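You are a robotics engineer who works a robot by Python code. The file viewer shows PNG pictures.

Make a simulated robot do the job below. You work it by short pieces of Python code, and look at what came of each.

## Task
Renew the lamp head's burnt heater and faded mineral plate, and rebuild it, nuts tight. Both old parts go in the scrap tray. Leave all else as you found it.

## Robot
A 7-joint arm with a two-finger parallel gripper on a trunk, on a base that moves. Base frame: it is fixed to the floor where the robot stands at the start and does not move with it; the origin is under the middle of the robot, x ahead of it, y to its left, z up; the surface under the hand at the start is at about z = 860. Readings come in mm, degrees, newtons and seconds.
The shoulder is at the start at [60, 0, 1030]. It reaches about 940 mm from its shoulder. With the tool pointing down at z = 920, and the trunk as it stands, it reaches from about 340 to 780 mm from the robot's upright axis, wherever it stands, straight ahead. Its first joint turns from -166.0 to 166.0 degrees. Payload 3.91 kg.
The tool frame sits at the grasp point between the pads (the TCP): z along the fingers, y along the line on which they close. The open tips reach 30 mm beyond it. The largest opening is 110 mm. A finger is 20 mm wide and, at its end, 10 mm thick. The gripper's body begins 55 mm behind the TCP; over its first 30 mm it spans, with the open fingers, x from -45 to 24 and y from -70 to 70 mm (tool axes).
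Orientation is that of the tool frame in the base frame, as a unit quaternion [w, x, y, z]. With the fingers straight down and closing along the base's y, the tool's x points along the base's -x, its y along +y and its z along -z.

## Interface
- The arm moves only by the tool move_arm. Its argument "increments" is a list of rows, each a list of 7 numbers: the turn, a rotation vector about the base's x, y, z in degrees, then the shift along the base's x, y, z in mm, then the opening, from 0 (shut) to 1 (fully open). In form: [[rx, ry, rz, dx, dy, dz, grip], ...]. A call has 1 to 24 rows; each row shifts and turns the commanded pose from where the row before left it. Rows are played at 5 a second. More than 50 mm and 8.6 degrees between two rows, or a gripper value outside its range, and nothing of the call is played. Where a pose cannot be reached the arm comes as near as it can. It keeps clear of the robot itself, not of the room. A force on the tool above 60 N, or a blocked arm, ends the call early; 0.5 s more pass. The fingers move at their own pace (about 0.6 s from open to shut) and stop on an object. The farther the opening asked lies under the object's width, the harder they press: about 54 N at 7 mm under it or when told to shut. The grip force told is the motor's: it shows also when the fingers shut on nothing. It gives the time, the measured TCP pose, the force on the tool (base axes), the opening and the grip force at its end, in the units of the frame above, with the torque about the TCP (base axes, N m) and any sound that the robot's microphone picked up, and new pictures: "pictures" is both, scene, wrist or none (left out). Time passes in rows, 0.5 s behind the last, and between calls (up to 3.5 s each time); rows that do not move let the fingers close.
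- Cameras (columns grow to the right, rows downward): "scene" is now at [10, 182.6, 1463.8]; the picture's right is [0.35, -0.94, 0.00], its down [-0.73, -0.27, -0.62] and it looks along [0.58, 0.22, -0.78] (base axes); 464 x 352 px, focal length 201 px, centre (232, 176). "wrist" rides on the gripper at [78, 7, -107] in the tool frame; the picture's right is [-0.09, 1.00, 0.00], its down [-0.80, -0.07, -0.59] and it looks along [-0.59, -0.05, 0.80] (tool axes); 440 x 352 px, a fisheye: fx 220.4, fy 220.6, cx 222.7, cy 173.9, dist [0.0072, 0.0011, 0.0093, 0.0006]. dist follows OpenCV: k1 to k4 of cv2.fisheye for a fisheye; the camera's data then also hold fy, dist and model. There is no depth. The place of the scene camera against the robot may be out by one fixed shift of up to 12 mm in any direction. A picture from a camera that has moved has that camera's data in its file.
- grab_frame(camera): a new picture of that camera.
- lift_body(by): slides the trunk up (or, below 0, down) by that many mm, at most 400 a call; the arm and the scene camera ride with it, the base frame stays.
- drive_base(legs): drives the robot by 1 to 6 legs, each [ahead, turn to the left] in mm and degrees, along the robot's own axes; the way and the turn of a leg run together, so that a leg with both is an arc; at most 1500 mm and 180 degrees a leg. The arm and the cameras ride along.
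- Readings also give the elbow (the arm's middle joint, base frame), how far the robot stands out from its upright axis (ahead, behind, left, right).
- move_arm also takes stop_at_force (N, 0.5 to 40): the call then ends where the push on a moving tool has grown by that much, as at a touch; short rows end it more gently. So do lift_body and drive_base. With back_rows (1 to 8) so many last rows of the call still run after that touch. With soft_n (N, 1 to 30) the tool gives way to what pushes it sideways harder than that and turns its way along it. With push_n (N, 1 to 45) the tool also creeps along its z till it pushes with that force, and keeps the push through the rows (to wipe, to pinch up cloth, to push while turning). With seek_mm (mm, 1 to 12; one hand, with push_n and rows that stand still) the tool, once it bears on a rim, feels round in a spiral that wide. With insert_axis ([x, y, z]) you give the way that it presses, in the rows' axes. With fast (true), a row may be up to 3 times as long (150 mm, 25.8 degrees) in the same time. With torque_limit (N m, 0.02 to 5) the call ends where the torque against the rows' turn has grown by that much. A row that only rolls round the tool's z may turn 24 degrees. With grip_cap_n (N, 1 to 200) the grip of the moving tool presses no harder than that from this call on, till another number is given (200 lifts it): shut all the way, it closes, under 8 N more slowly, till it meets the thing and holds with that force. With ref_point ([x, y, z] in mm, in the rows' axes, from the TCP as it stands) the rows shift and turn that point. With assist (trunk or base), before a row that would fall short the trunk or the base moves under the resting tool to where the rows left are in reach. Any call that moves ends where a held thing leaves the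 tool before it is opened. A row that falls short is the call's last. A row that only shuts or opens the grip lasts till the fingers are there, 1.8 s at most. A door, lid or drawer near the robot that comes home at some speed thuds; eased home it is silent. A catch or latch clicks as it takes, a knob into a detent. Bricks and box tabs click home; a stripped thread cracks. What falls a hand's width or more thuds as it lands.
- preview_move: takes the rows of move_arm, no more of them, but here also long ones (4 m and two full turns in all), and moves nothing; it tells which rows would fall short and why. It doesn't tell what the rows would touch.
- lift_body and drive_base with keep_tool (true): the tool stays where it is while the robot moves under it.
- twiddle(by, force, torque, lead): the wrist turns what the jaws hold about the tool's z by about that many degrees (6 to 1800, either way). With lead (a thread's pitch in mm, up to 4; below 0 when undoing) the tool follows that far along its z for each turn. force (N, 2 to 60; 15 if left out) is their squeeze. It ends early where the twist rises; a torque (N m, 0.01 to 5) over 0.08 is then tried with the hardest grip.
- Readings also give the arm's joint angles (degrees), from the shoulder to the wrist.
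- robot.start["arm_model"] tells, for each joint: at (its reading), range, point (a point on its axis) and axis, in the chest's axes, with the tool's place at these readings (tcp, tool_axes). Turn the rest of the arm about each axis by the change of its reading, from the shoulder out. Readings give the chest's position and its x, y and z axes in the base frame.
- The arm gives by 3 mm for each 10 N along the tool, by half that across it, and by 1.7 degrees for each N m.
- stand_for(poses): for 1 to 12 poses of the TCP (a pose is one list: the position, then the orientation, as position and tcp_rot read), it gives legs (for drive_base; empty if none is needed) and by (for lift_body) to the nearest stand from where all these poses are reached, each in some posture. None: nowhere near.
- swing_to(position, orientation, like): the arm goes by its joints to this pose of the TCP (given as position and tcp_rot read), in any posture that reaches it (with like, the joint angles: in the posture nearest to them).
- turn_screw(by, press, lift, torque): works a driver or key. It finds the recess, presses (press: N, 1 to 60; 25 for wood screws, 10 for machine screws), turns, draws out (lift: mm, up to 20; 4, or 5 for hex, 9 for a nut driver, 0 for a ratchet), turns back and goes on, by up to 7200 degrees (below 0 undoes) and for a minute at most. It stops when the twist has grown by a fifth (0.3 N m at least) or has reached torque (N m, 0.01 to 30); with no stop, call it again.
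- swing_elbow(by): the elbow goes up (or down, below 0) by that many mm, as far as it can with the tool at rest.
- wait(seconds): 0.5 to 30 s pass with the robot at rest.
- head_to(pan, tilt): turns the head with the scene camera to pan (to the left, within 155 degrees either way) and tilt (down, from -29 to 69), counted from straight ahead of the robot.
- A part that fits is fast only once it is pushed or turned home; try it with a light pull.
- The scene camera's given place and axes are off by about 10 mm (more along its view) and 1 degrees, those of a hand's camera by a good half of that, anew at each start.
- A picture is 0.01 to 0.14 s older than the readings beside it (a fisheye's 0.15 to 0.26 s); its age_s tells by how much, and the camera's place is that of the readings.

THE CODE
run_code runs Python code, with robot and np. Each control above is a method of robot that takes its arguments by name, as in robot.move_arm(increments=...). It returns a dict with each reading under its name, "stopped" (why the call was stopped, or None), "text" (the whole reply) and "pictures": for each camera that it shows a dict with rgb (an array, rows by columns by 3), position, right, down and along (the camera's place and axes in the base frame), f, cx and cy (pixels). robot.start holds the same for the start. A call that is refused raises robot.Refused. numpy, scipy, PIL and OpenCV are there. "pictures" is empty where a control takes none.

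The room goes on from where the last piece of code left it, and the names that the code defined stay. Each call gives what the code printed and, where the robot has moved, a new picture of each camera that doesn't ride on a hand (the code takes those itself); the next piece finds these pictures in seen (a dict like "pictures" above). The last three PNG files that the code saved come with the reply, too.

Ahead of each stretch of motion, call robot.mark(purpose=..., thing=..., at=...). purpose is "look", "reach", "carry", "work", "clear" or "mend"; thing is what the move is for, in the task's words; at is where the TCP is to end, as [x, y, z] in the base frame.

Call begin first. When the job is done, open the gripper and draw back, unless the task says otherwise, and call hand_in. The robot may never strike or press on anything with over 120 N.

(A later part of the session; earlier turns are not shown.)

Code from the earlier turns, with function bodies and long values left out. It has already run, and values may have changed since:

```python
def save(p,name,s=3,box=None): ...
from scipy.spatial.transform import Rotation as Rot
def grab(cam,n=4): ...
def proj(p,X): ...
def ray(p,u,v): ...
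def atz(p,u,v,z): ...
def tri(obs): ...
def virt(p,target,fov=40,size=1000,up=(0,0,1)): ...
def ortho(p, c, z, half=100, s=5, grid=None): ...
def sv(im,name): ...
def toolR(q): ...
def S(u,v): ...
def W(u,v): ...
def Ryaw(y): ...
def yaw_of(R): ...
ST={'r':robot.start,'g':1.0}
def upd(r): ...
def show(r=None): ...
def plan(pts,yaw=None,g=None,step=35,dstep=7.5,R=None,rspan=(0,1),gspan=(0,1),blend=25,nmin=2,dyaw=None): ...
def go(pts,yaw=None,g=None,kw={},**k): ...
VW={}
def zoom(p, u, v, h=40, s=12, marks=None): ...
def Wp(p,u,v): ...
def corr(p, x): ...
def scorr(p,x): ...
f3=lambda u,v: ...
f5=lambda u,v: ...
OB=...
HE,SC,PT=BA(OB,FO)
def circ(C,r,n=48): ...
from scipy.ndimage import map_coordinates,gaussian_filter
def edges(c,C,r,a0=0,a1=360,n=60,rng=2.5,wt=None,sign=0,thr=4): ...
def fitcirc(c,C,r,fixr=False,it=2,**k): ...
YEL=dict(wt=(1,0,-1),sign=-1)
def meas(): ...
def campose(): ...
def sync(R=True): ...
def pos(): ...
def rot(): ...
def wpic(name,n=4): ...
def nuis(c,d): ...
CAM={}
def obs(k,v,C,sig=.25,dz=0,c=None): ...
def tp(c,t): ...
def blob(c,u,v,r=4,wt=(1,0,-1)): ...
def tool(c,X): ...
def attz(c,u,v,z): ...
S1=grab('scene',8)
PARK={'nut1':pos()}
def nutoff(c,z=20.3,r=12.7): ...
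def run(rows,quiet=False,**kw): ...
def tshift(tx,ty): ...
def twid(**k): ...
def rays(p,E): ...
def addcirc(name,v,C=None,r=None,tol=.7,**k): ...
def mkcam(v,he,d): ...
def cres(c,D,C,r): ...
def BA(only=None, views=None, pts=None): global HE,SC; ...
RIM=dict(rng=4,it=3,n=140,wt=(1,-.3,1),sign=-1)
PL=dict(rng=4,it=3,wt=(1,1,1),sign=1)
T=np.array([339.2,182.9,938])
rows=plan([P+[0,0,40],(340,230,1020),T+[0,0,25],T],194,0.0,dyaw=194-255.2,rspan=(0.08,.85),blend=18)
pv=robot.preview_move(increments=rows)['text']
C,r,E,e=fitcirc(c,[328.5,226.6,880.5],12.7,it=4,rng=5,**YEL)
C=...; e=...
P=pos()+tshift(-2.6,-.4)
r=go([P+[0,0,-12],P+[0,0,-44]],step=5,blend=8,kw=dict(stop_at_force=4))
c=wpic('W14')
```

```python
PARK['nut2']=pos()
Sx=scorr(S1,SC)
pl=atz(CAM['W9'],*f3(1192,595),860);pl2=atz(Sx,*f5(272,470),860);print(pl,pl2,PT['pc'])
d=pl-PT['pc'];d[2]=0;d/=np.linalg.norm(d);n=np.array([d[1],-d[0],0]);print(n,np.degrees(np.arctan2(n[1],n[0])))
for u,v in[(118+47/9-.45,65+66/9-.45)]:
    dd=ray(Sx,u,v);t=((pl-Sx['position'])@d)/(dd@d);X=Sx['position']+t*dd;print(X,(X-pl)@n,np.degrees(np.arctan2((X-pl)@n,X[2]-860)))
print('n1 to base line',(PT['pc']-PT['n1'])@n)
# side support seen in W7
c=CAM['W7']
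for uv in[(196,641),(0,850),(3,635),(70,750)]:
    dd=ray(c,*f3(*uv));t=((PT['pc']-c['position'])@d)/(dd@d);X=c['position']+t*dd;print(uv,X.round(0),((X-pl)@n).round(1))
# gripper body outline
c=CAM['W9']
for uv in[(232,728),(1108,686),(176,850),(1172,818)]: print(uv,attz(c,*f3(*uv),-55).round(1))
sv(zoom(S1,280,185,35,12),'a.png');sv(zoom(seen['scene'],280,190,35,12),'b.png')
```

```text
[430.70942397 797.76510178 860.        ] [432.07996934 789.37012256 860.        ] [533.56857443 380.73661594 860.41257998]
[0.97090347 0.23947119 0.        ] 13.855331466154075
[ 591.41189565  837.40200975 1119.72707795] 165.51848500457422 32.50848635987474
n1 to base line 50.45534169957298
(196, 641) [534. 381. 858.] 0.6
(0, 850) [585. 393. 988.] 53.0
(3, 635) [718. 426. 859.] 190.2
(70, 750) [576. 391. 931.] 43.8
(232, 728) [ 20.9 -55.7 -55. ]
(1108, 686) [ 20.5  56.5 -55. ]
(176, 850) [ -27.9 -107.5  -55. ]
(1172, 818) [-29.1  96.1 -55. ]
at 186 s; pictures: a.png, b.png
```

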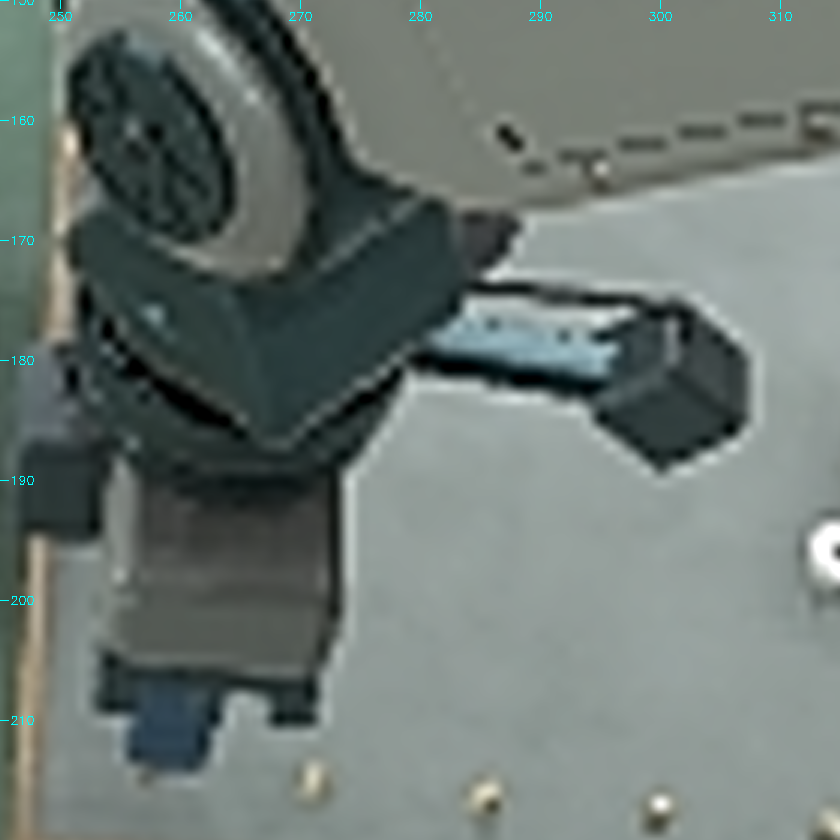

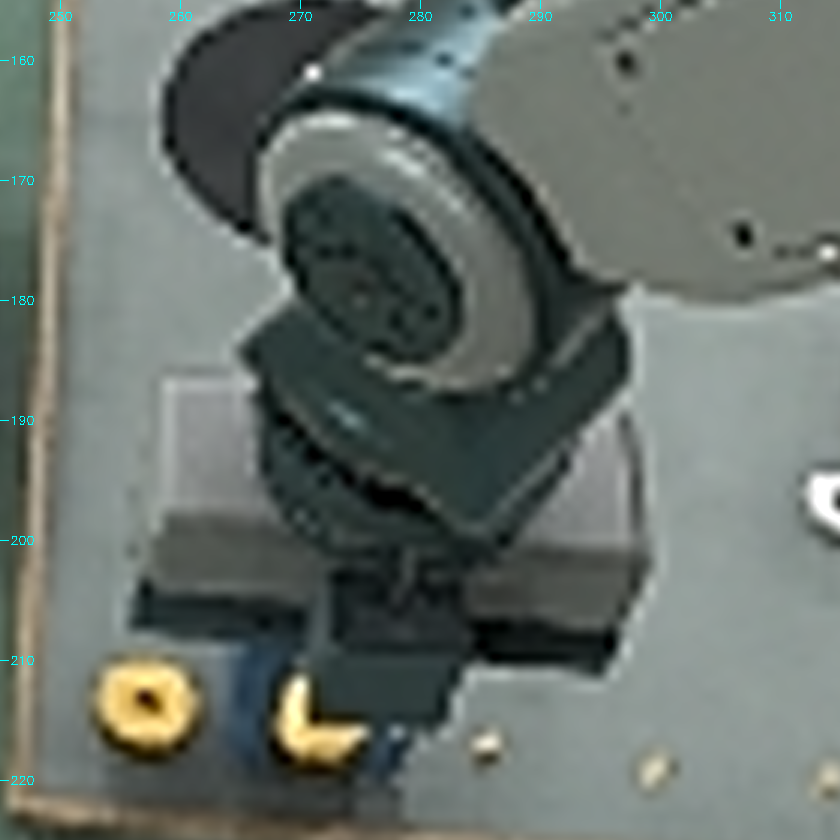

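```python
robot.mark(purpose='clear',thing='second nut',at=[337,183,930])
run([[0,0,0,0,0,0,.31],[0,0,0,0,0,0,.31]],quiet=True)
robot.mark(purpose='reach',thing='third nut',at=[471,422,993])
P=pos();N1=np.array([471.4,421.9,993])
r=go([P+[0,0,50],(380,260,1035),N1+[0,0,45],N1+[0,0,8]],70,0.36,step=30,rspan=(.08,.92),dstep=8.4,dyaw=70-194)
r=go([N1],step=4,kw=dict(stop_at_force=6))
c=wpic('W15');t,rr,e,E,C=nutoff(c);print(t,rr,e,C);sv(zoom(c,220,160,45,10,E),'a.png');save(c,'w.png',3)
def loc(v,plate=True,**k):
    C,r,E,e=addcirc('rim',v,**RIM);print('rim',len(E),round(e,2))
    if plate: C,r,E,e=addcirc('plate',v,**PL);print('plate',len(E),round(e,2))
    BA(views=[v],**k);return CAM[v]
obs('n1','W15',C);c=loc('W15',pts=['n1']);print(tool(c,PT['n1']))
```

```text
t 191.3 p [472.5, 421.8, 1001.5] yaw 69.9 zt [-0.009 -0.004 -1.   ] F [0.5, 0.5, -0.1] T [0.01, 0.0, 0.02] w 39.6 gf 0.1 j [-26.8, 39.6, 30.9, 77.4, -20.2, 69.0, -10.6] stop None
   cmd [ 471.4  421.9 1001. ]
t 192.1 p [472.2, 422.1, 994.3] yaw 69.9 zt [-0.009 -0.004 -1.   ] F [0.2, -0.5, 0.1] T [-0.02, -0.03, 0.02] w 39.6 gf 0.0 j [-26.8, 40.0, 30.8, 78.0, -20.4, 68.0, -10.5] stop None
   cmd [471.4 421.9 993. ]
[ 1.81281629  0.43627194 20.31255346] 12.516593839319738 0.16716570082878146 [471.61950387 420.68778426 973.73111941]
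rim 78 0.19
plate 29 0.12
n1 [470.8 422.4 972.9] [0.3 0.3 0.4] 0
W15 [471.2 422.7 995.6] [0.4 0.4 0.3] read [472.9 422.3 994. ] cmd [471.4 421.9 993. ] [-0.0054 -0.0034 -1.    ] yaw 70.18
{}
[ 0.32119635  0.18602285 22.68155894]
at 192 s; pictures: scene, a.png, w.png
```

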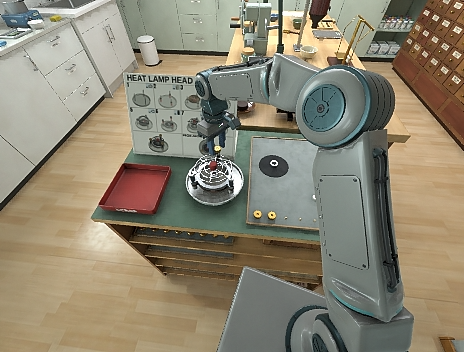

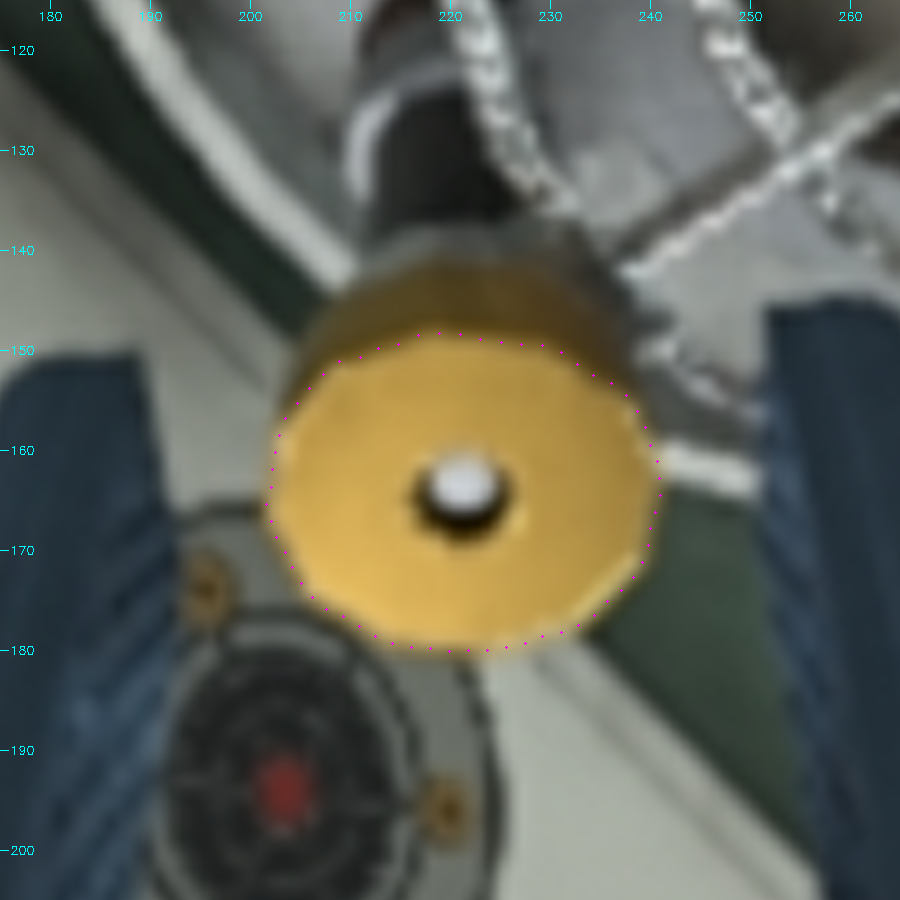

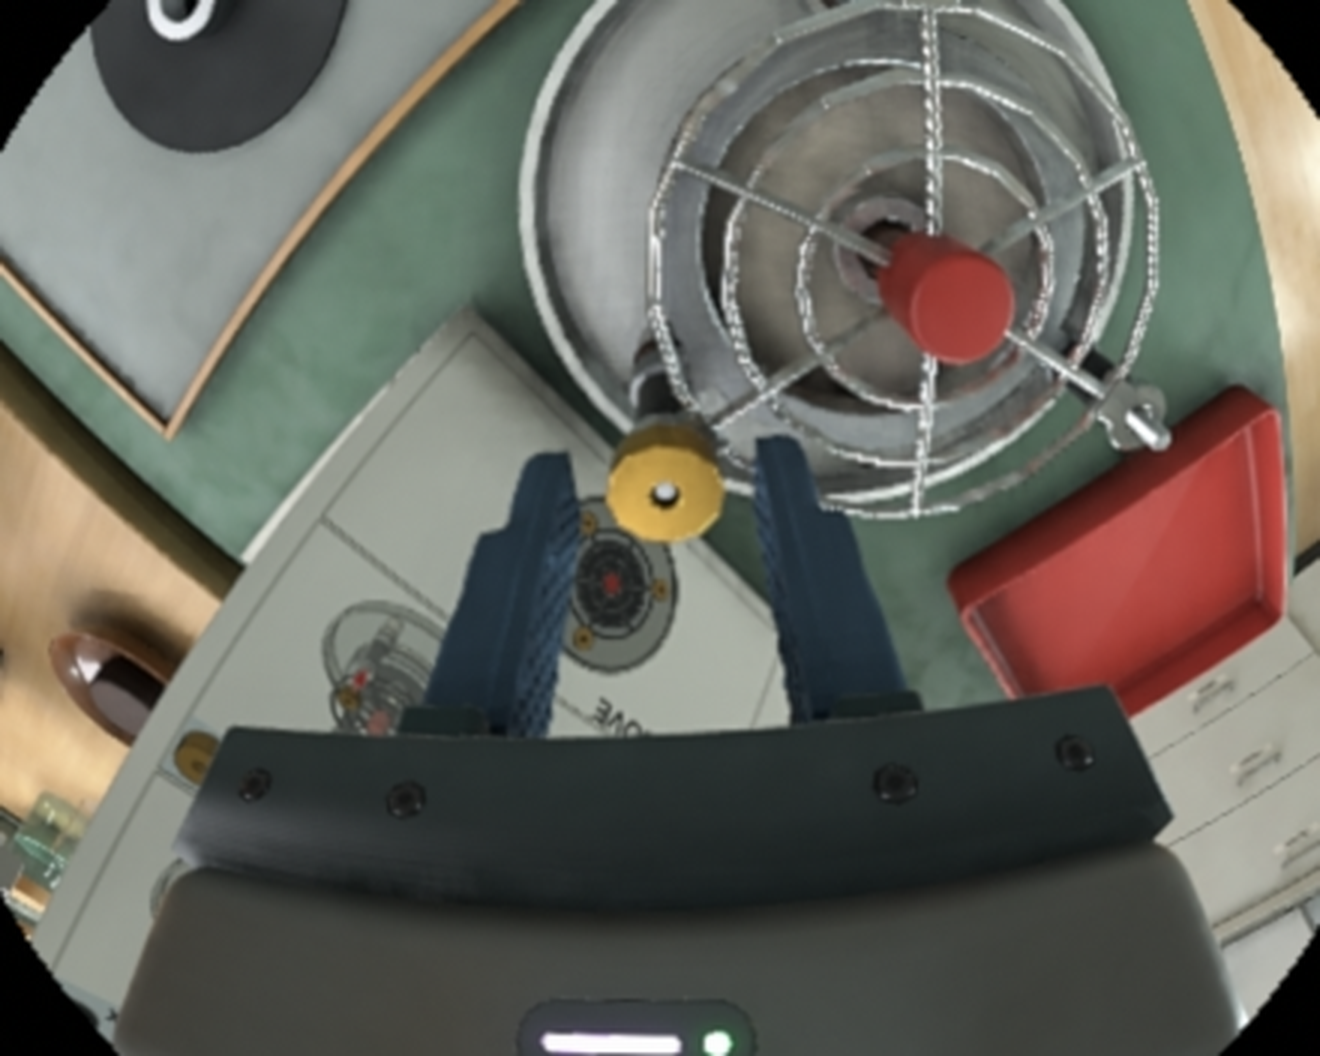

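```python
X,e=tri([(CAM['W15'],*f3(200,760)),(Sx,118+1021/9-.45,65+455/9-.45)]);print(X,e,(X-PT['n1'])@n)
lean=((X-PT['pc'])@n)/(X[2]-860);clear=50.4+lean*(1075-860);print('lean',np.degrees(np.arctan(lean)),'room at camera height',clear)
if clear>140:
    robot.mark(purpose='work',thing='third nut',at=[471,422,1001])
    d=tshift(.5,.2)+[0,0,-2.2]
    run([[0,0,0,*d,0.30]])
    r=twid(by=-1800,force=20,torque=1.0,lead=-1.0)
    c=wpic('W16');t,rr,e,E,C=nutoff(c);print(t,rr,e,C);save(c,'w.png',3)
```

```text
[ 608.22106924  418.54692602 1016.51210821] [array([-0.9, -0.4]), array([-0.2,  0. ])] 132.46670653672953
lean 27.517221186479084 room at camera height 162.40406236013285
t 192.8 p [469.5, 422.6, 992.0] yaw 69.9 zt [-0.009 -0.004 -1.   ] F [0.4, 0.6, 0.4] T [-0.01, 0.01, 0.0] w 32.6 gf 0.0 j [-26.8, 39.9, 30.7, 78.5, -20.4, 67.6, -10.3] stop None
   cmd [471.  421.5 990.8]
t 254.2 p [471.3, 421.8, 992.4] yaw -128.9 zt [-0.007 -0.012 -1.   ] F [1.0, -0.7, 0.2] T [0.01, -0.03, 0.0] w 37.5 gf 0.0 j [-15.6, 47.2, 53.2, 77.8, -37.7, 74.2, -160.6] stop None
{'mean force': [0.14, -0.17, 0.27], 'fingers rolled': -880.0, 'strokes': 6}
[-0.87689263  0.06121604 20.31264587] 13.137738614567196 0.165749480561022 [469.70256905 421.80359019 972.69600959]
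at 254 s; pictures: scene, w.png
```

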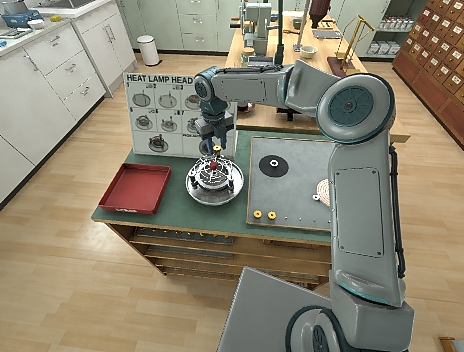

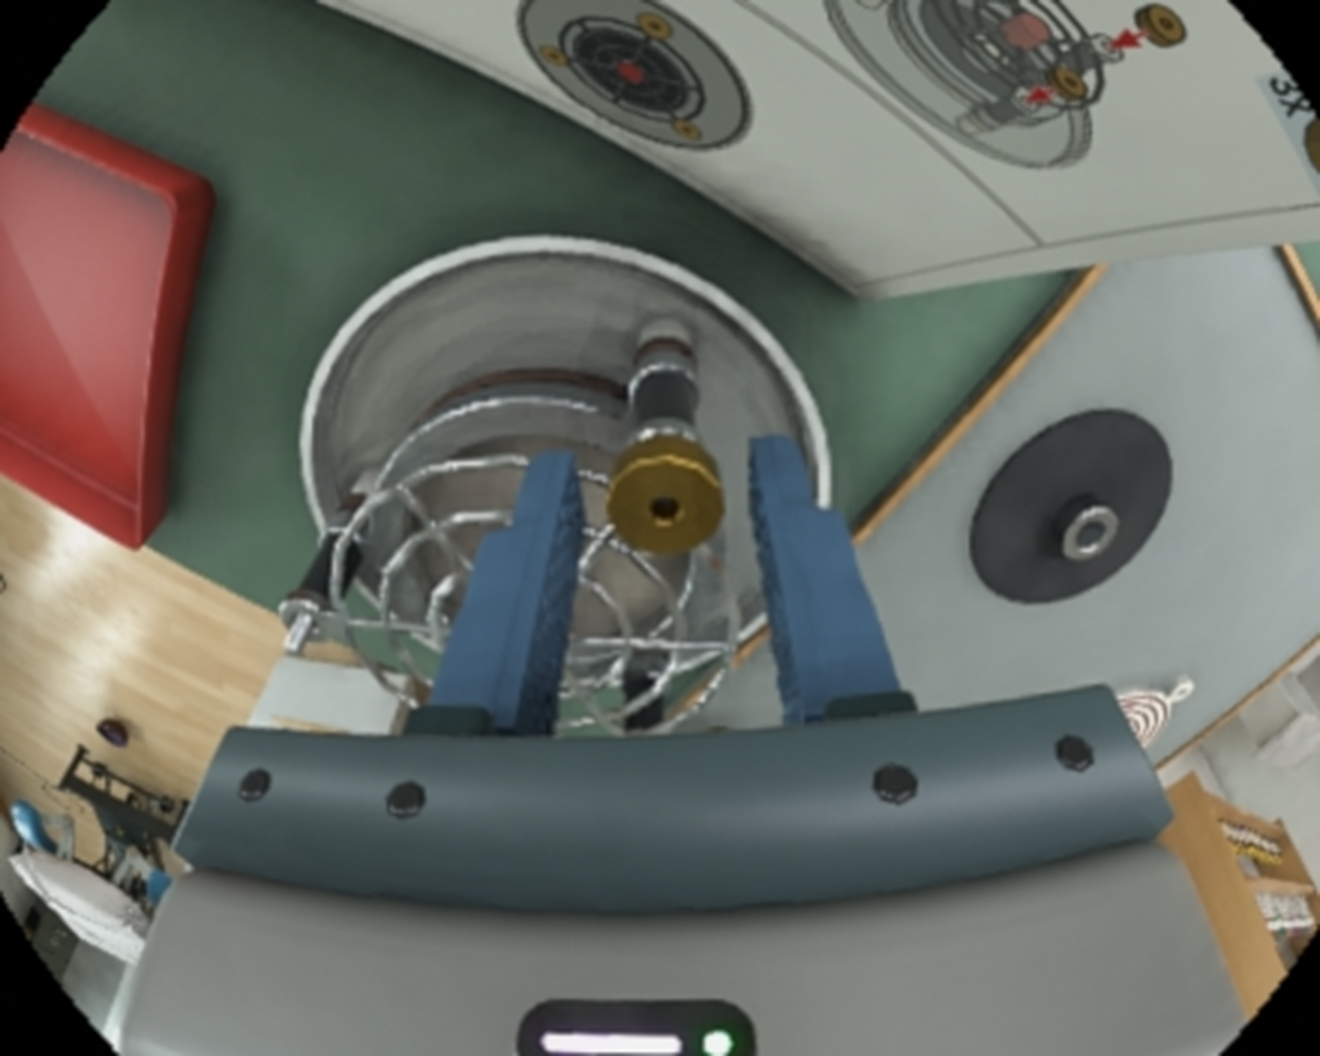

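```python
r=twid(by=-720,force=15,lead=-1.0)
c=wpic('W17');t,rr,e,E,C=nutoff(c);print(t,rr,e,C);sv(zoom(c,220,160,45,10,E),'a.png')
c=loc('W16');c=loc('W17')
```

```text
t 282.3 p [471.9, 422.2, 999.0] yaw -128.7 zt [-0.008 -0.015 -1.   ] F [0.2, -0.1, 0.3] T [-0.02, -0.01, -0.01] w 22.7 gf 15.0 j [-16.3, 46.3, 51.7, 77.3, -36.2, 74.4, -161.9] stop it has come off its thread and is still held
{'fingers rolled': -360.0, 'strokes': 3}
[-0.95504137 -0.06860828 20.31575491] 13.393872910669792 0.28753574217866706 [470.09714975 422.02549966 978.54454806]
rim 92 0.17
plate 54 0.27
W16 [470.6 422.5 994.3] [0.3 0.3 0.4] read [470.3 422.8 993. ] cmd [471.  421.5 991.2] [-0.0046 -0.0108 -0.9999] yaw -128.31
{}
rim 96 0.17
plate 59 0.22
W17 [470.8 422.3 999.4] [0.3 0.3 0.3] read [470.9 423.  998.8] cmd [471.  421.5 997.8] [-0.006  -0.0139 -0.9999] yaw -127.98
{}
at 282 s; pictures: scene, a.png
```

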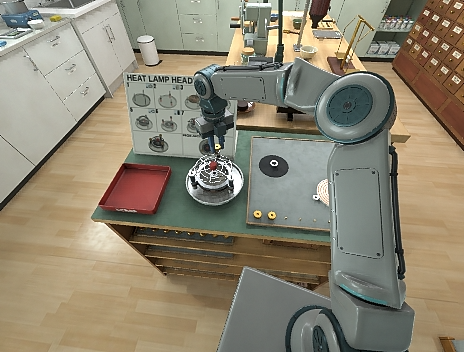

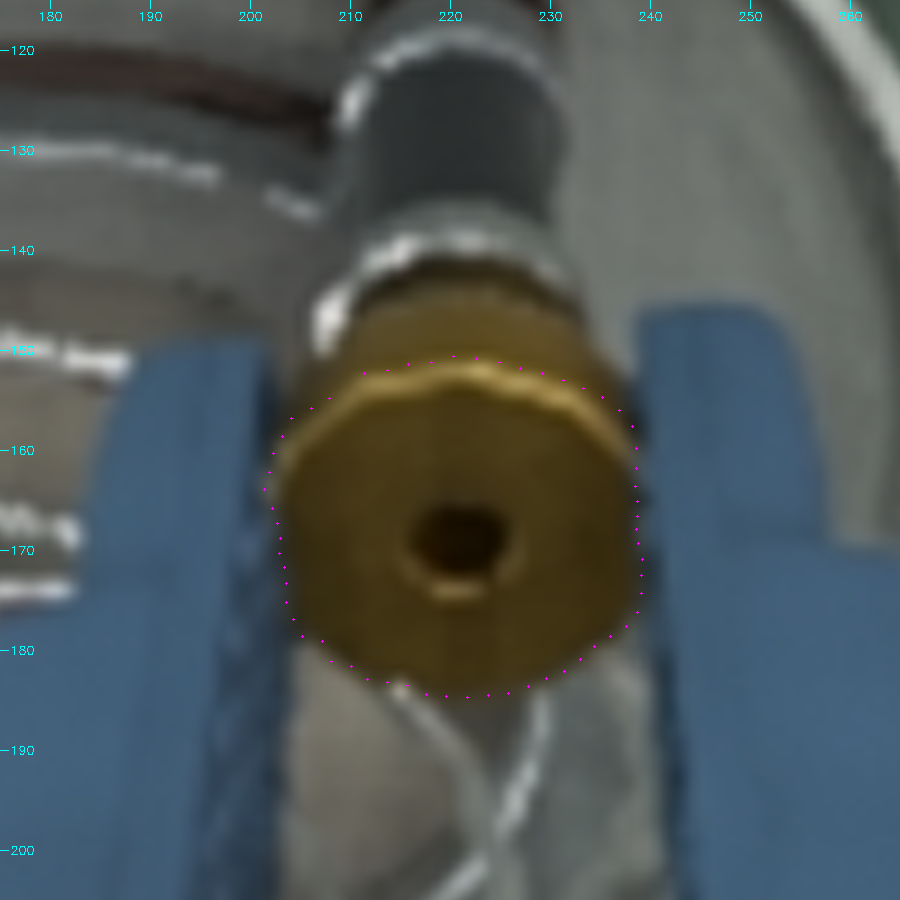

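```python
ST['cp']=CAM['W17']['P'].copy();ST['cR']=Rot.from_matrix([CAM['W17']['Rt'],ST['cR']]).mean(weights=[.7,.3]).as_matrix()
robot.mark(purpose='carry',thing='third nut',at=[349,139,900])
P=pos();T=np.array([348.9,138.7,939])
rows=plan([P+[0,0,40],(375,200,1020),T+[0,0,25],T],194,0.0,rspan=(0.1,.85),blend=18)
r=run(rows,grip_cap_n=20)
c=wpic('W18');save(c,'w.png',3)
def pegs(v,ks,r=3):
    c=corr(VW[v],HE);M=[]
    for k in ks:
        u=proj(c,PT['peg%d'%k])
        # brightest warm spot near the prediction
        im=gaussian_filter(c['rgb'].astype(float)@[1,.5,-.3],1.2);j,i=np.meshgrid(np.arange(440),np.arange(352))
        im=np.where(np.hypot(j-u[0],i-u[1])<6,im,-1e9);i0,j0=np.unravel_index(im.argmax(),im.shape)
        b=blob(c,j0,i0,r=r,wt=(1,.5,-.3));M.append(b)
        OB['peg%d'%k]=[o for o in OB['peg%d'%k] if o[0]!=v]+[(v,*b,.3)]
    return np.array(M)
M=pegs('W18',[3,4,5,6]);print(M)
sv(zoom(c,260,150,140,4,M),'a.png');sv(zoom(c,220,150,45,10,M),'b.png')
```

```text
t 285.7 p [348.7, 138.1, 938.3] yaw -166.6 zt [-0.012 -0.003 -1.   ] F [-0.4, -0.2, -0.2] T [-0.01, 0.01, -0.02] w 22.7 gf 16.5 j [25.1, 11.1, 54.3, 136.6, -14.3, 38.4, -153.3] stop None
   cmd [348.9 138.7 939. ]
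[[220.13981177 136.57326131]
 [274.6864818  132.18001887]
 [325.1186183  129.90221697]
 [367.34876891 128.49314467]]
at 286 s; pictures: scene, w.png, a.png, b.png
```

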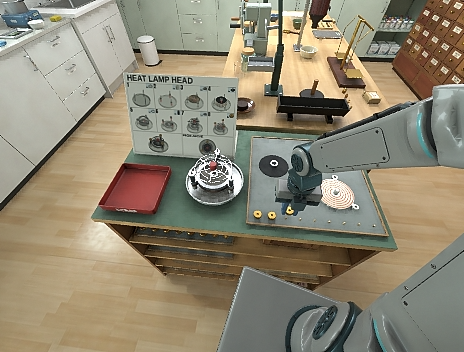

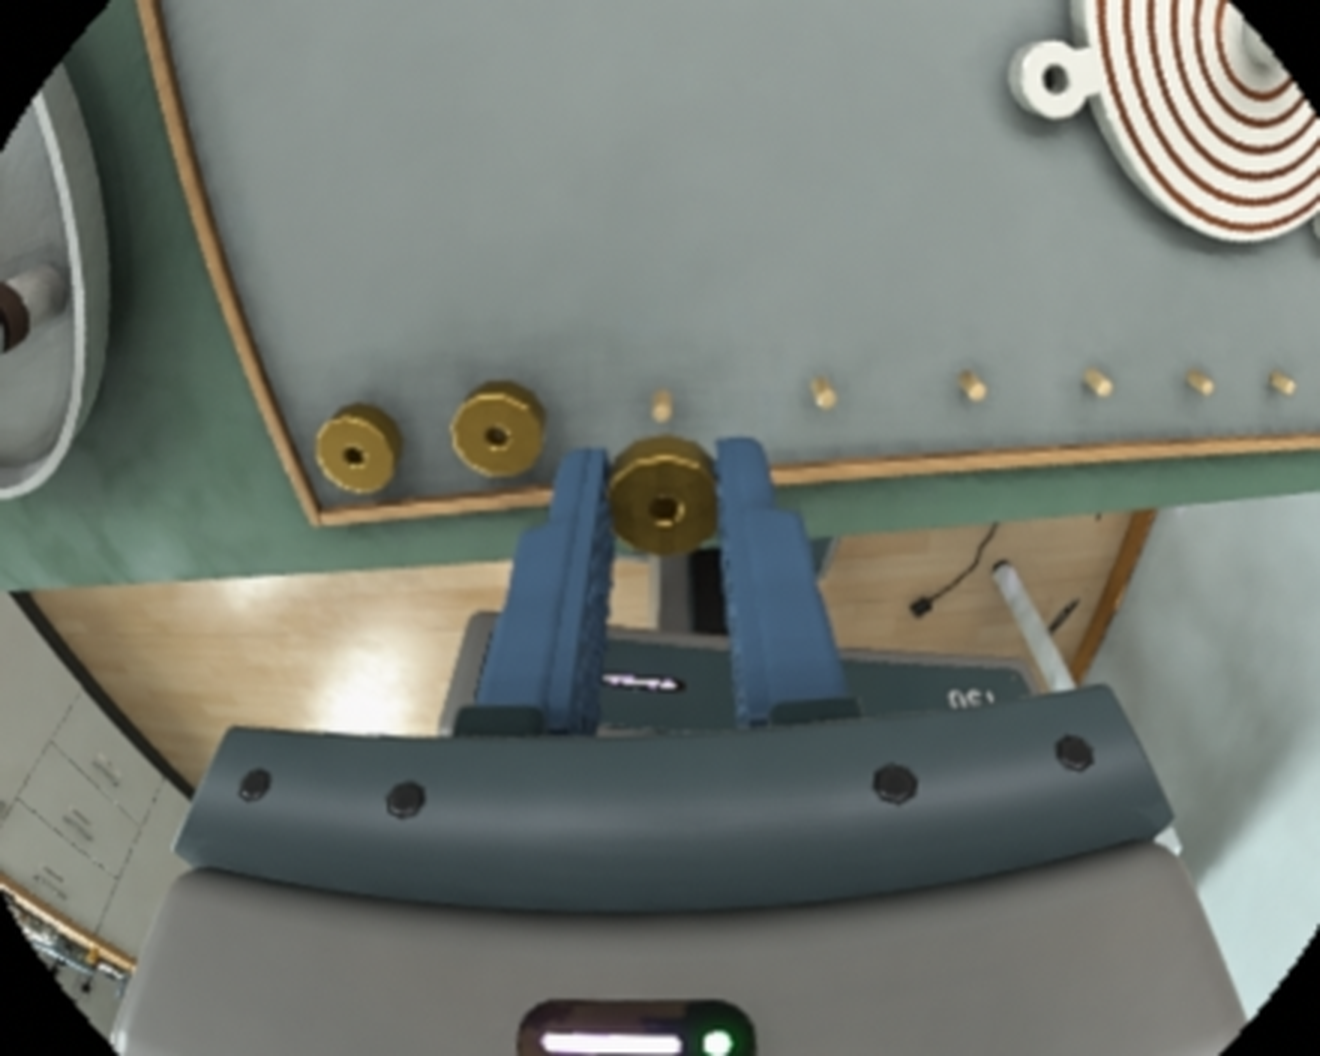

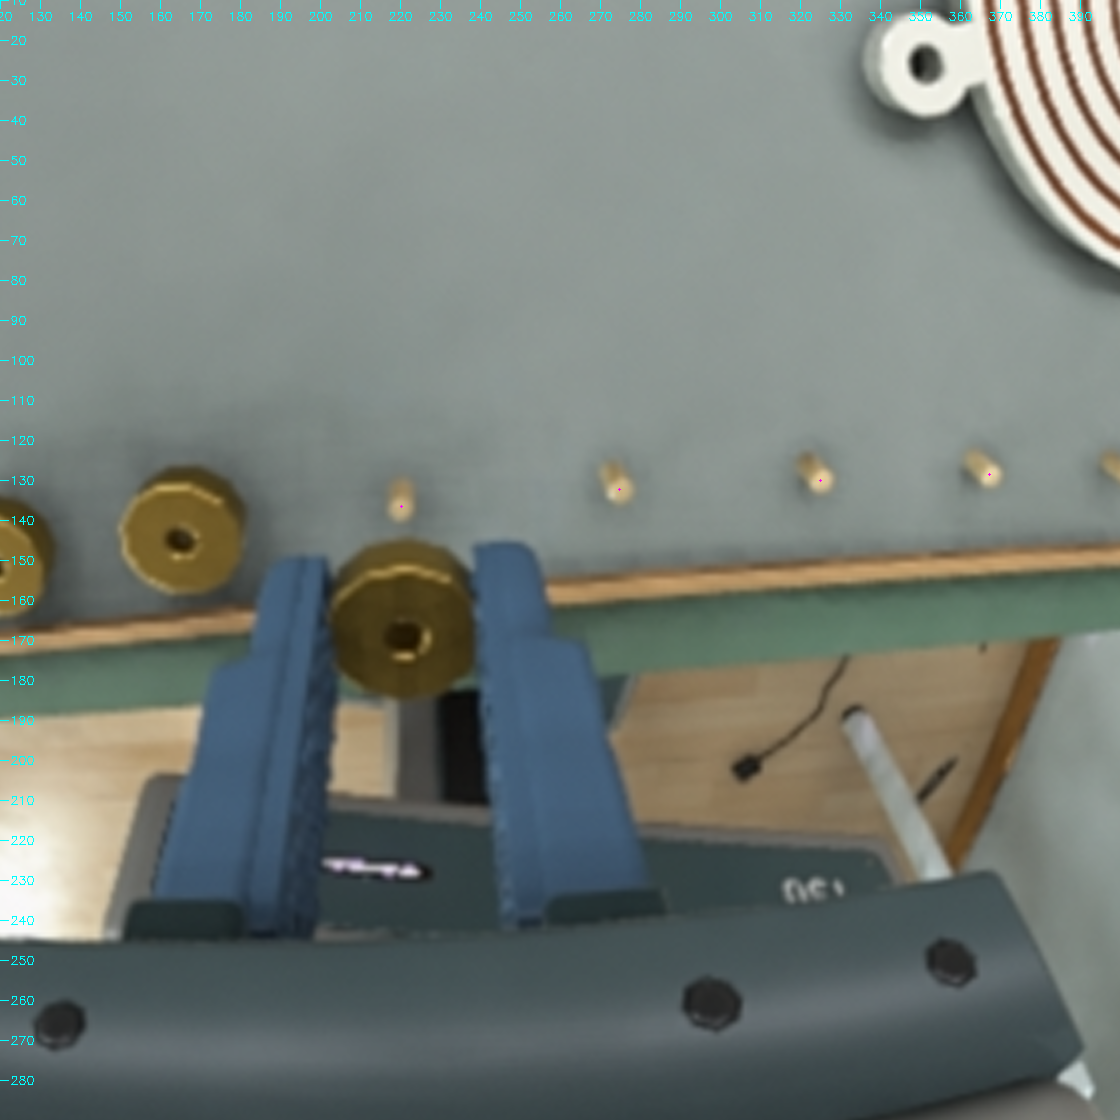

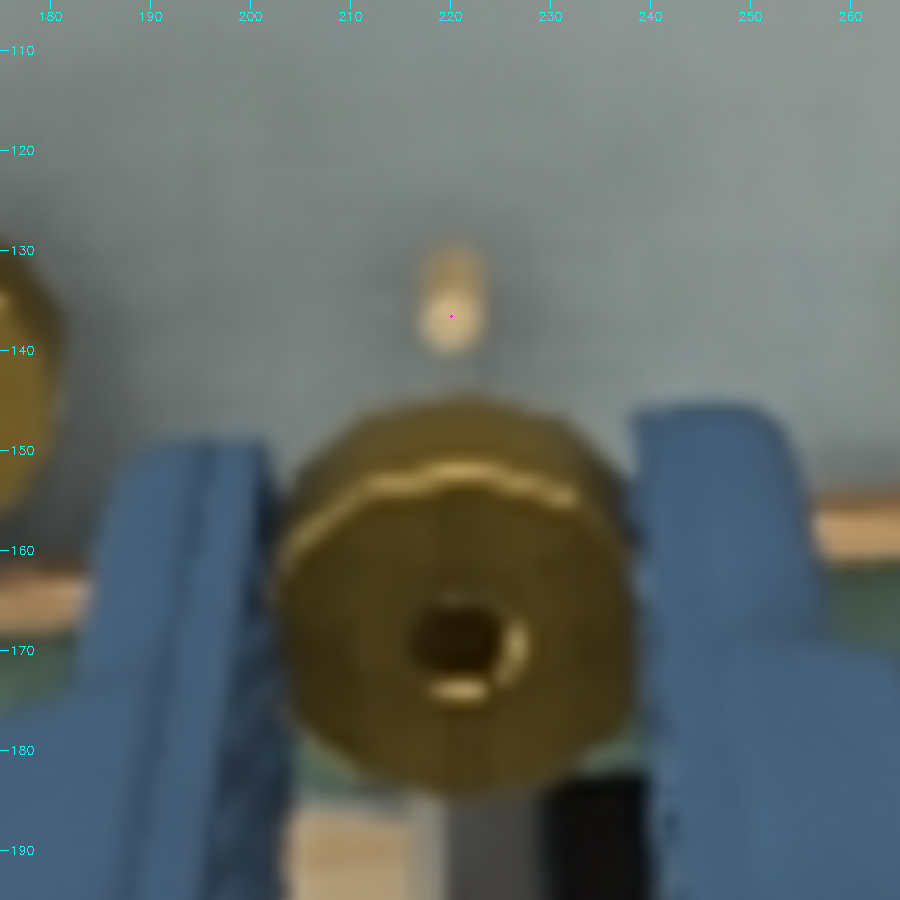

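```python
OB['ear'].append(('W18',351.3,25.7,.5));OB['c1'].append(('W18',*f3(315,526),.7));OB['nutA'].append(('W18',*f3(353,456),.5))
BA(views=['W18','W13'],pts=['peg3','peg4','peg5','peg6','ear','nutA'])
c=CAM['W18'];H=tp(c,attz(c,220.8,169,19.3)+[0,0,15.5]);d=PT['peg3']-H;print(tool(c,PT['peg3']),attz(c,220.8,169,19.3),d)
if np.hypot(*d[:2])<3.5:
    P=pos()+[d[0],d[1],0]
    r=go([P+[0,0,-12],P+[0,0,-45]],step=5,blend=8,kw=dict(stop_at_force=4))
    c=wpic('W19');sv(zoom(c,220,160,70,7),'a.png')
```

```text
peg3 [348.9 138.8 872.3] [0.2 0.2 0.8] 0
peg4 [360.7  95.3 873.5] [0.6 0.8 1.5] 0
peg5 [371.4  50.9 872.8] [0.6 1.4 1.8] 0
peg6 [382.8   7.5 873.2] [0.7 2.4 2.3] 0
ear [461.5  55.3 870.1] [1.  2.4 3.3] 0
nutA [327.6 227.1 879.2] [0.9 0.5 1.5] 0
W18 [350.  138.2 937.6] [0.6 0.3 0.7] read [348.7 138.5 938. ] cmd [348.9 138.7 939. ] [-0.008  -0.0031 -1.    ] yaw -166.73
W13 [341.6 183.3 938.5] [0.5 0.3 0.7] read [339.  183.2 940.4] cmd [339.2 182.9 938. ] [ 0.0002 -0.0037 -1.    ] yaw -165.95
{('ear', 'W0'): [-0.0, 0.9], ('peg3', 'W0'): [-0.3, -1.0], ('c1', 'W13'): [-0.3, -0.8], ('c1', 'W18'): [-1.1, -0.3], ('nutA', 'W9'): [1.3, 0.9]}
[-0.42163415 -0.9062934  65.36251143] [-0.63297931 -0.15378949 19.3       ] [ -0.21023525   0.68709773 -30.56405948]
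t 288.2 p [349.1, 138.9, 907.4] yaw -166.6 zt [-0.01  -0.003 -1.   ] F [-0.2, 0.1, -1.5] T [-0.03, 0.02, 0.02] w 22.7 gf 16.1 j [19.3, 16.4, 49.3, 138.3, -22.7, 33.3, -145.3] stop stopped in row 10: the force on the tool changed by as much as was asked; the commanded pose now lies on the row's line, as far along as the tool got
   cmd [348.7 139.4 907.8]
at 288 s; pictures: scene, a.png
```

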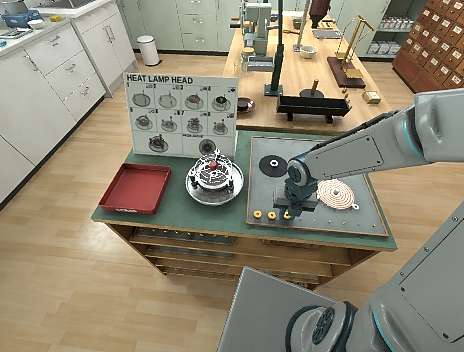

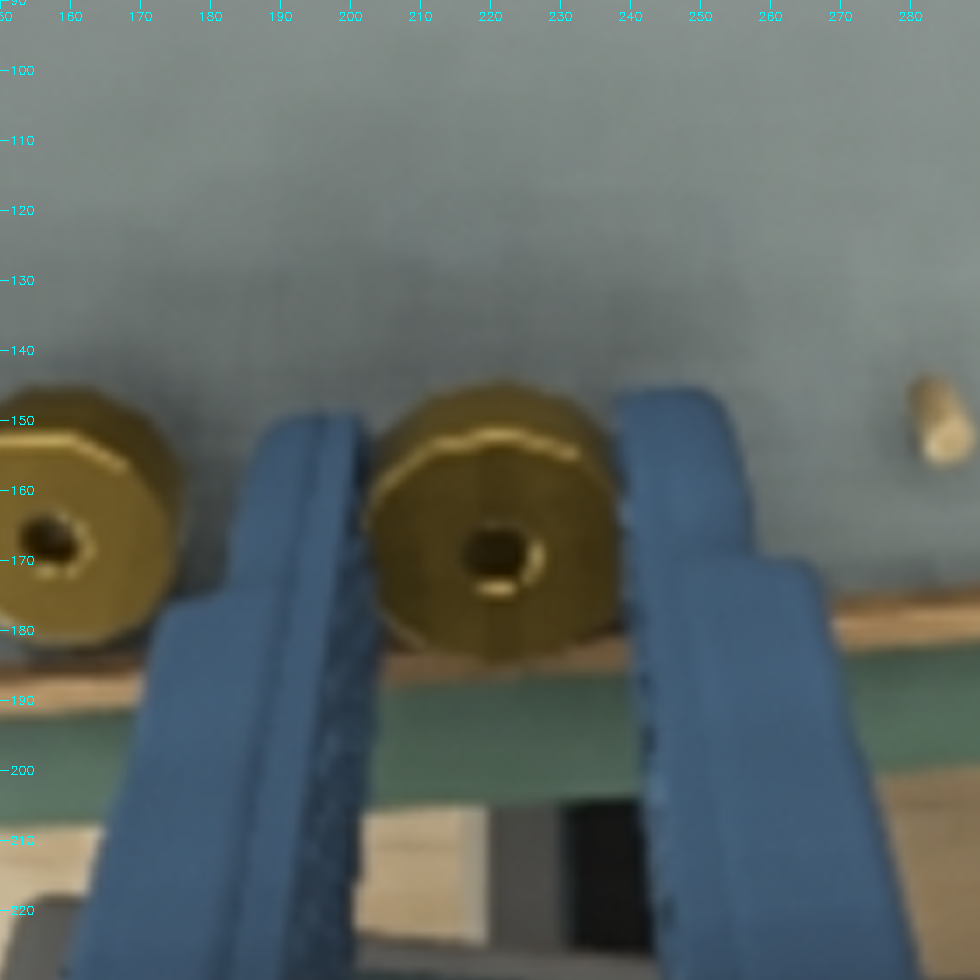

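```python
M=pegs('W19',[4,5,6],r=4);print(M)
c=corr(VW['W19'],HE)
def hole(c,u,v,r=5): return blob(c,u,v,r=r,wt=(-1,-1,0))
print(hole(c,157,167),hole(c,220.8,169),hole(CAM['W18'],165,145,4),hole(CAM['W18'],220.8,169))
OB['nutB']=[('W19',*hole(c,157,167),.4),('W18',*hole(CAM['W18'],165,145,4),.4)]
ua=proj(c,PT['nutA']);print(ua)
OB['nutA']=[o for o in OB['nutA'] if o[0] not in('W9','W13','W18')]+[('W19',*hole(c,*ua,4),.4),('W18',*hole(CAM['W18'],*f3(353,456),4),.4),('W13',*hole(CAM['W13'],166,148,4),.4)]
BA(views=['W19','W18','W13'],pts=['nutB','nutA','peg3','peg4','peg5','peg6'])
c=CAM['W19'];H=tp(c,attz(c,220.8,169,19.3)+[0,0,15.5]);print(H,PT['peg3']-H,tool(c,PT['peg3']))
line=np.array([PT['peg%d'%k] for k in range(1,7)]);A=np.polyfit(np.arange(1,7),line,1);print(A,line-np.outer(np.arange(1,7),A[0])-A[1])
save(c,'w.png',3)
```

```text
[[285.56444602 152.13294527]
 [342.20957253 148.9094937 ]
 [387.22498427 146.3887403 ]]
(156.6649217002237, 167.32460850111855) (220.06512833973645, 168.55152281639505) (164.67290261349234, 145.04626957889843) (220.16828267760582, 168.70361737833304)
[104.88834623 169.83796322]
nutB [340.4 183.1 881.9] [2.9 1.1 4.5] 0
nutA [328.1 227.  880.4] [1.4 0.8 2.1] 0
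peg3 [348.9 138.8 872.3] [0.2 0.2 0.6] 0
peg4 [360.7  95.3 873.4] [0.6 0.7 1.3] 0
peg5 [371.4  51.  873. ] [0.6 1.2 1.6] 0
peg6 [382.7   7.5 873.2] [0.6 2.  2. ] 0
W19 [349.9 139.6 906.4] [0.4 0.4 0.6] read [348.6 139.5 907.9] cmd [348.7 139.4 907.8] [-0.0068 -0.0014 -1.    ] yaw -166.60
W18 [350.1 138.2 937.9] [0.4 0.3 0.5] read [348.7 138.5 938. ] cmd [348.9 138.7 939. ] [-0.0082 -0.0022 -1.    ] yaw -166.75
W13 [341.6 183.3 938.4] [0.4 0.3 0.6] read [339.  183.2 940.4] cmd [339.2 182.9 938. ] [ 0.0003 -0.0042 -1.    ] yaw -165.96
{('peg3', 'W0'): [-0.4, -1.0], ('c1', 'W18'): [-0.8, -0.5]}
[349.04257385 139.55006296 871.58157615] [-0.14350734 -0.7586328   0.76827837] [-0.95365042  0.55078727 34.03376807]
[[ 11.03921367 -43.85278429  -0.05952716]
 [316.28063111 270.50542913 873.33307131]] [[ 0.3883089  -0.03970259  0.64769818]
 [-0.19555095  0.10453147 -0.34187137]
 [-0.49920561 -0.1556461  -0.8046353 ]
 [ 0.22311574  0.23016734  0.30547953]
 [-0.10795532 -0.21300932 -0.06805857]
 [ 0.19128725  0.07365919  0.26138753]]
at 288 s; pictures: w.png
```

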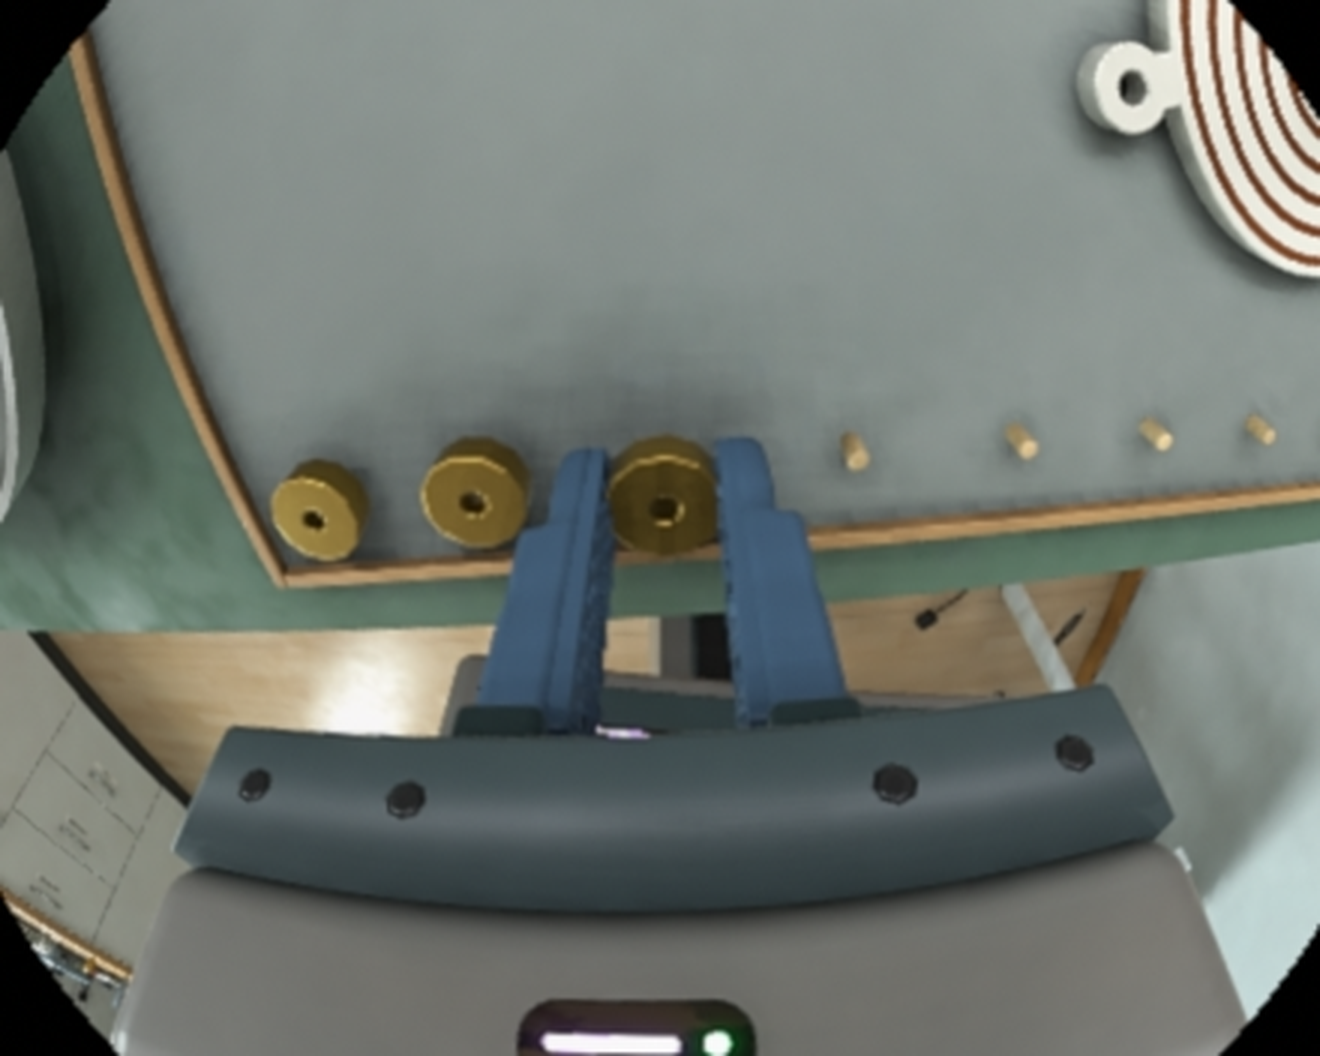

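```python
r=run([[0,0,0,0,-.9,.3,0],[0,0,0,0,0,-2,0]]+[[0,0,0,0,0,-3,0]]*4,stop_at_force=4)
c=wpic('W20');sv(zoom(c,220,160,70,7),'a.png')
```

```text
t 290.0 p [348.9, 139.0, 898.6] yaw -166.6 zt [-0.01  -0.003 -1.   ] F [-0.5, -0.4, -0.1] T [-0.01, 0.02, -0.02] w 22.7 gf 16.4 j [17.7, 17.8, 47.7, 138.7, -24.9, 32.1, -143.3] stop stopped in row 6: the force on the tool changed by as much as was asked; the commanded pose now lies on the row's line, as far along as the tool got
   cmd [348.7 138.5 898.8]
at 290 s; pictures: scene, a.png
```

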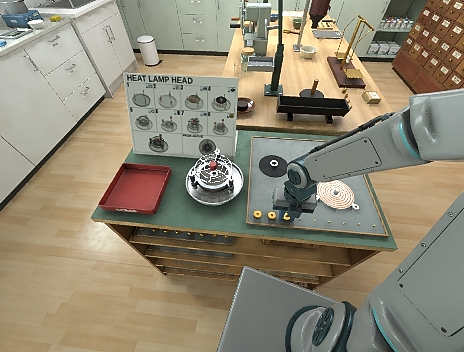

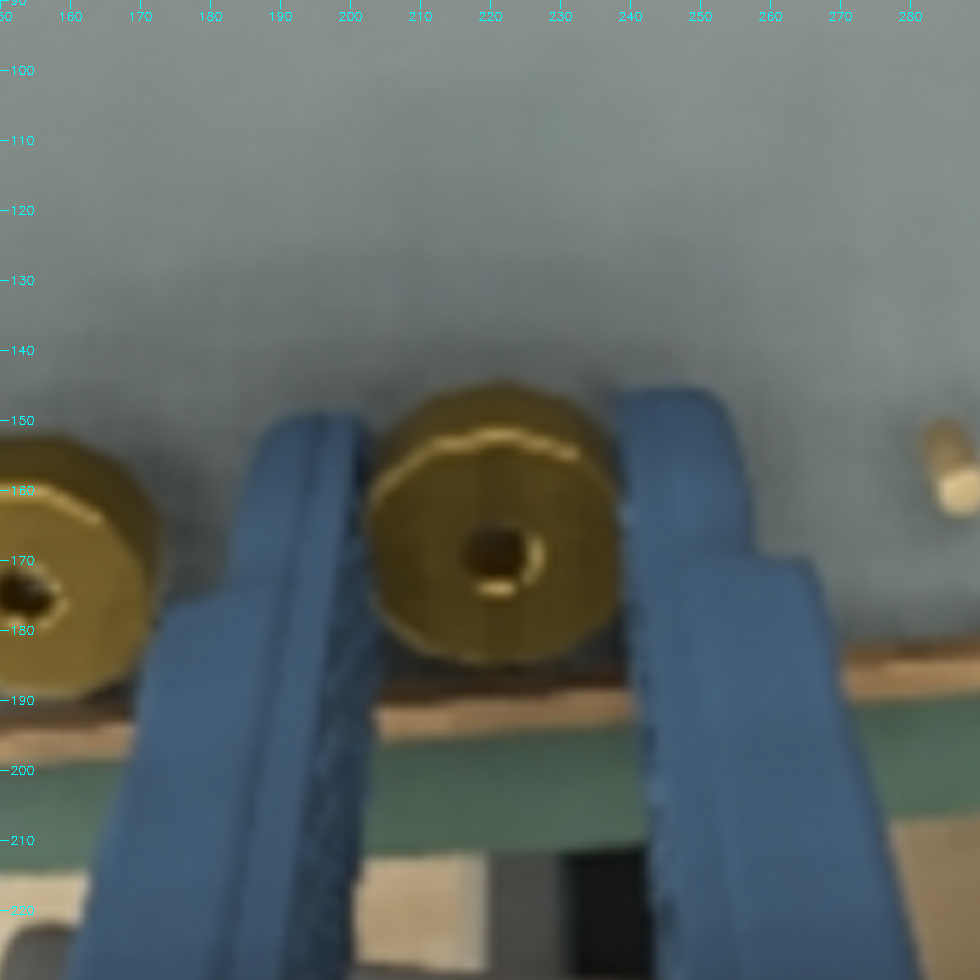

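```python
PARK['nut3']=pos()
robot.mark(purpose='clear',thing='third nut',at=[349,139,930])
run([[0,0,0,0,0,0,.31],[0,0,0,0,0,0,.31]],quiet=True)
robot.mark(purpose='reach',thing='guard',at=[399,406,991])
ST['cR']=Rot.from_rotvec(np.cross([0,0,-1],[-.007,-.002,-1])).as_matrix()@Ryaw(193.4)
P=pos();K=np.array([398.7,406.1,990])
r=go([P+[0,0,50],(360,220,1035),K+[0,0,45],K+[0,0,10]],132.4,0.36,step=30,rspan=(.08,.92))
r=go([K],step=4,kw=dict(stop_at_force=6))
c=wpic('W21');save(c,'w.png',3)
C,rr,E,e=fitcirc(c,PT['knob'],11.3,it=4,rng=3,wt=(1,-.3,-.3),sign=-1);obs('knob','W21',C,.5);c=loc('W21');print(tool(c,PT['knob']),tool(c,PT['rim']),rr)
sv(zoom(c,220,160,45,10,E),'a.png')
```

```text
t 294.4 p [399.2, 405.8, 998.7] yaw 132.6 zt [-0.002 -0.005 -1.   ] F [-0.3, 0.9, 0.5] T [0.0, 0.02, -0.01] w 39.1 gf 0.1 j [-20.7, 33.3, 42.0, 93.0, -24.4, 63.5, -63.4] stop None
   cmd [ 398.7  406.1 1000. ]
t 295.5 p [399.2, 405.0, 988.5] yaw 132.6 zt [ 0.    -0.004 -1.   ] F [-0.7, 0.2, 0.5] T [0.01, 0.0, -0.02] w 39.1 gf 0.1 j [-20.9, 33.9, 41.6, 93.8, -24.9, 62.1, -63.0] stop None
   cmd [398.7 406.1 990. ]
rim 89 0.17
plate 0 1.42
numpy/_core/fromnumeric.py:3860: RuntimeWarning: Mean of empty slice.
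  return _methods._mean(a, axis=axis, dtype=dtype,
numpy/_core/_methods.py:144: RuntimeWarning: invalid value encountered in scalar divide
  ret = ret.dtype.type(ret / rcount)
W21 [399.  405.9 990. ] [0.3 0.3 0.2] read [399.7 405.5 988.8] cmd [398.7 406.1 990. ] [-0.0038 -0.0039 -1.    ] yaw 132.49
{}
[-0.18862008 -0.15101301 16.56450901] [-0.58755447 -0.19144435 96.96339306] 11.478401981803794
at 296 s; pictures: scene, w.png, a.png
```

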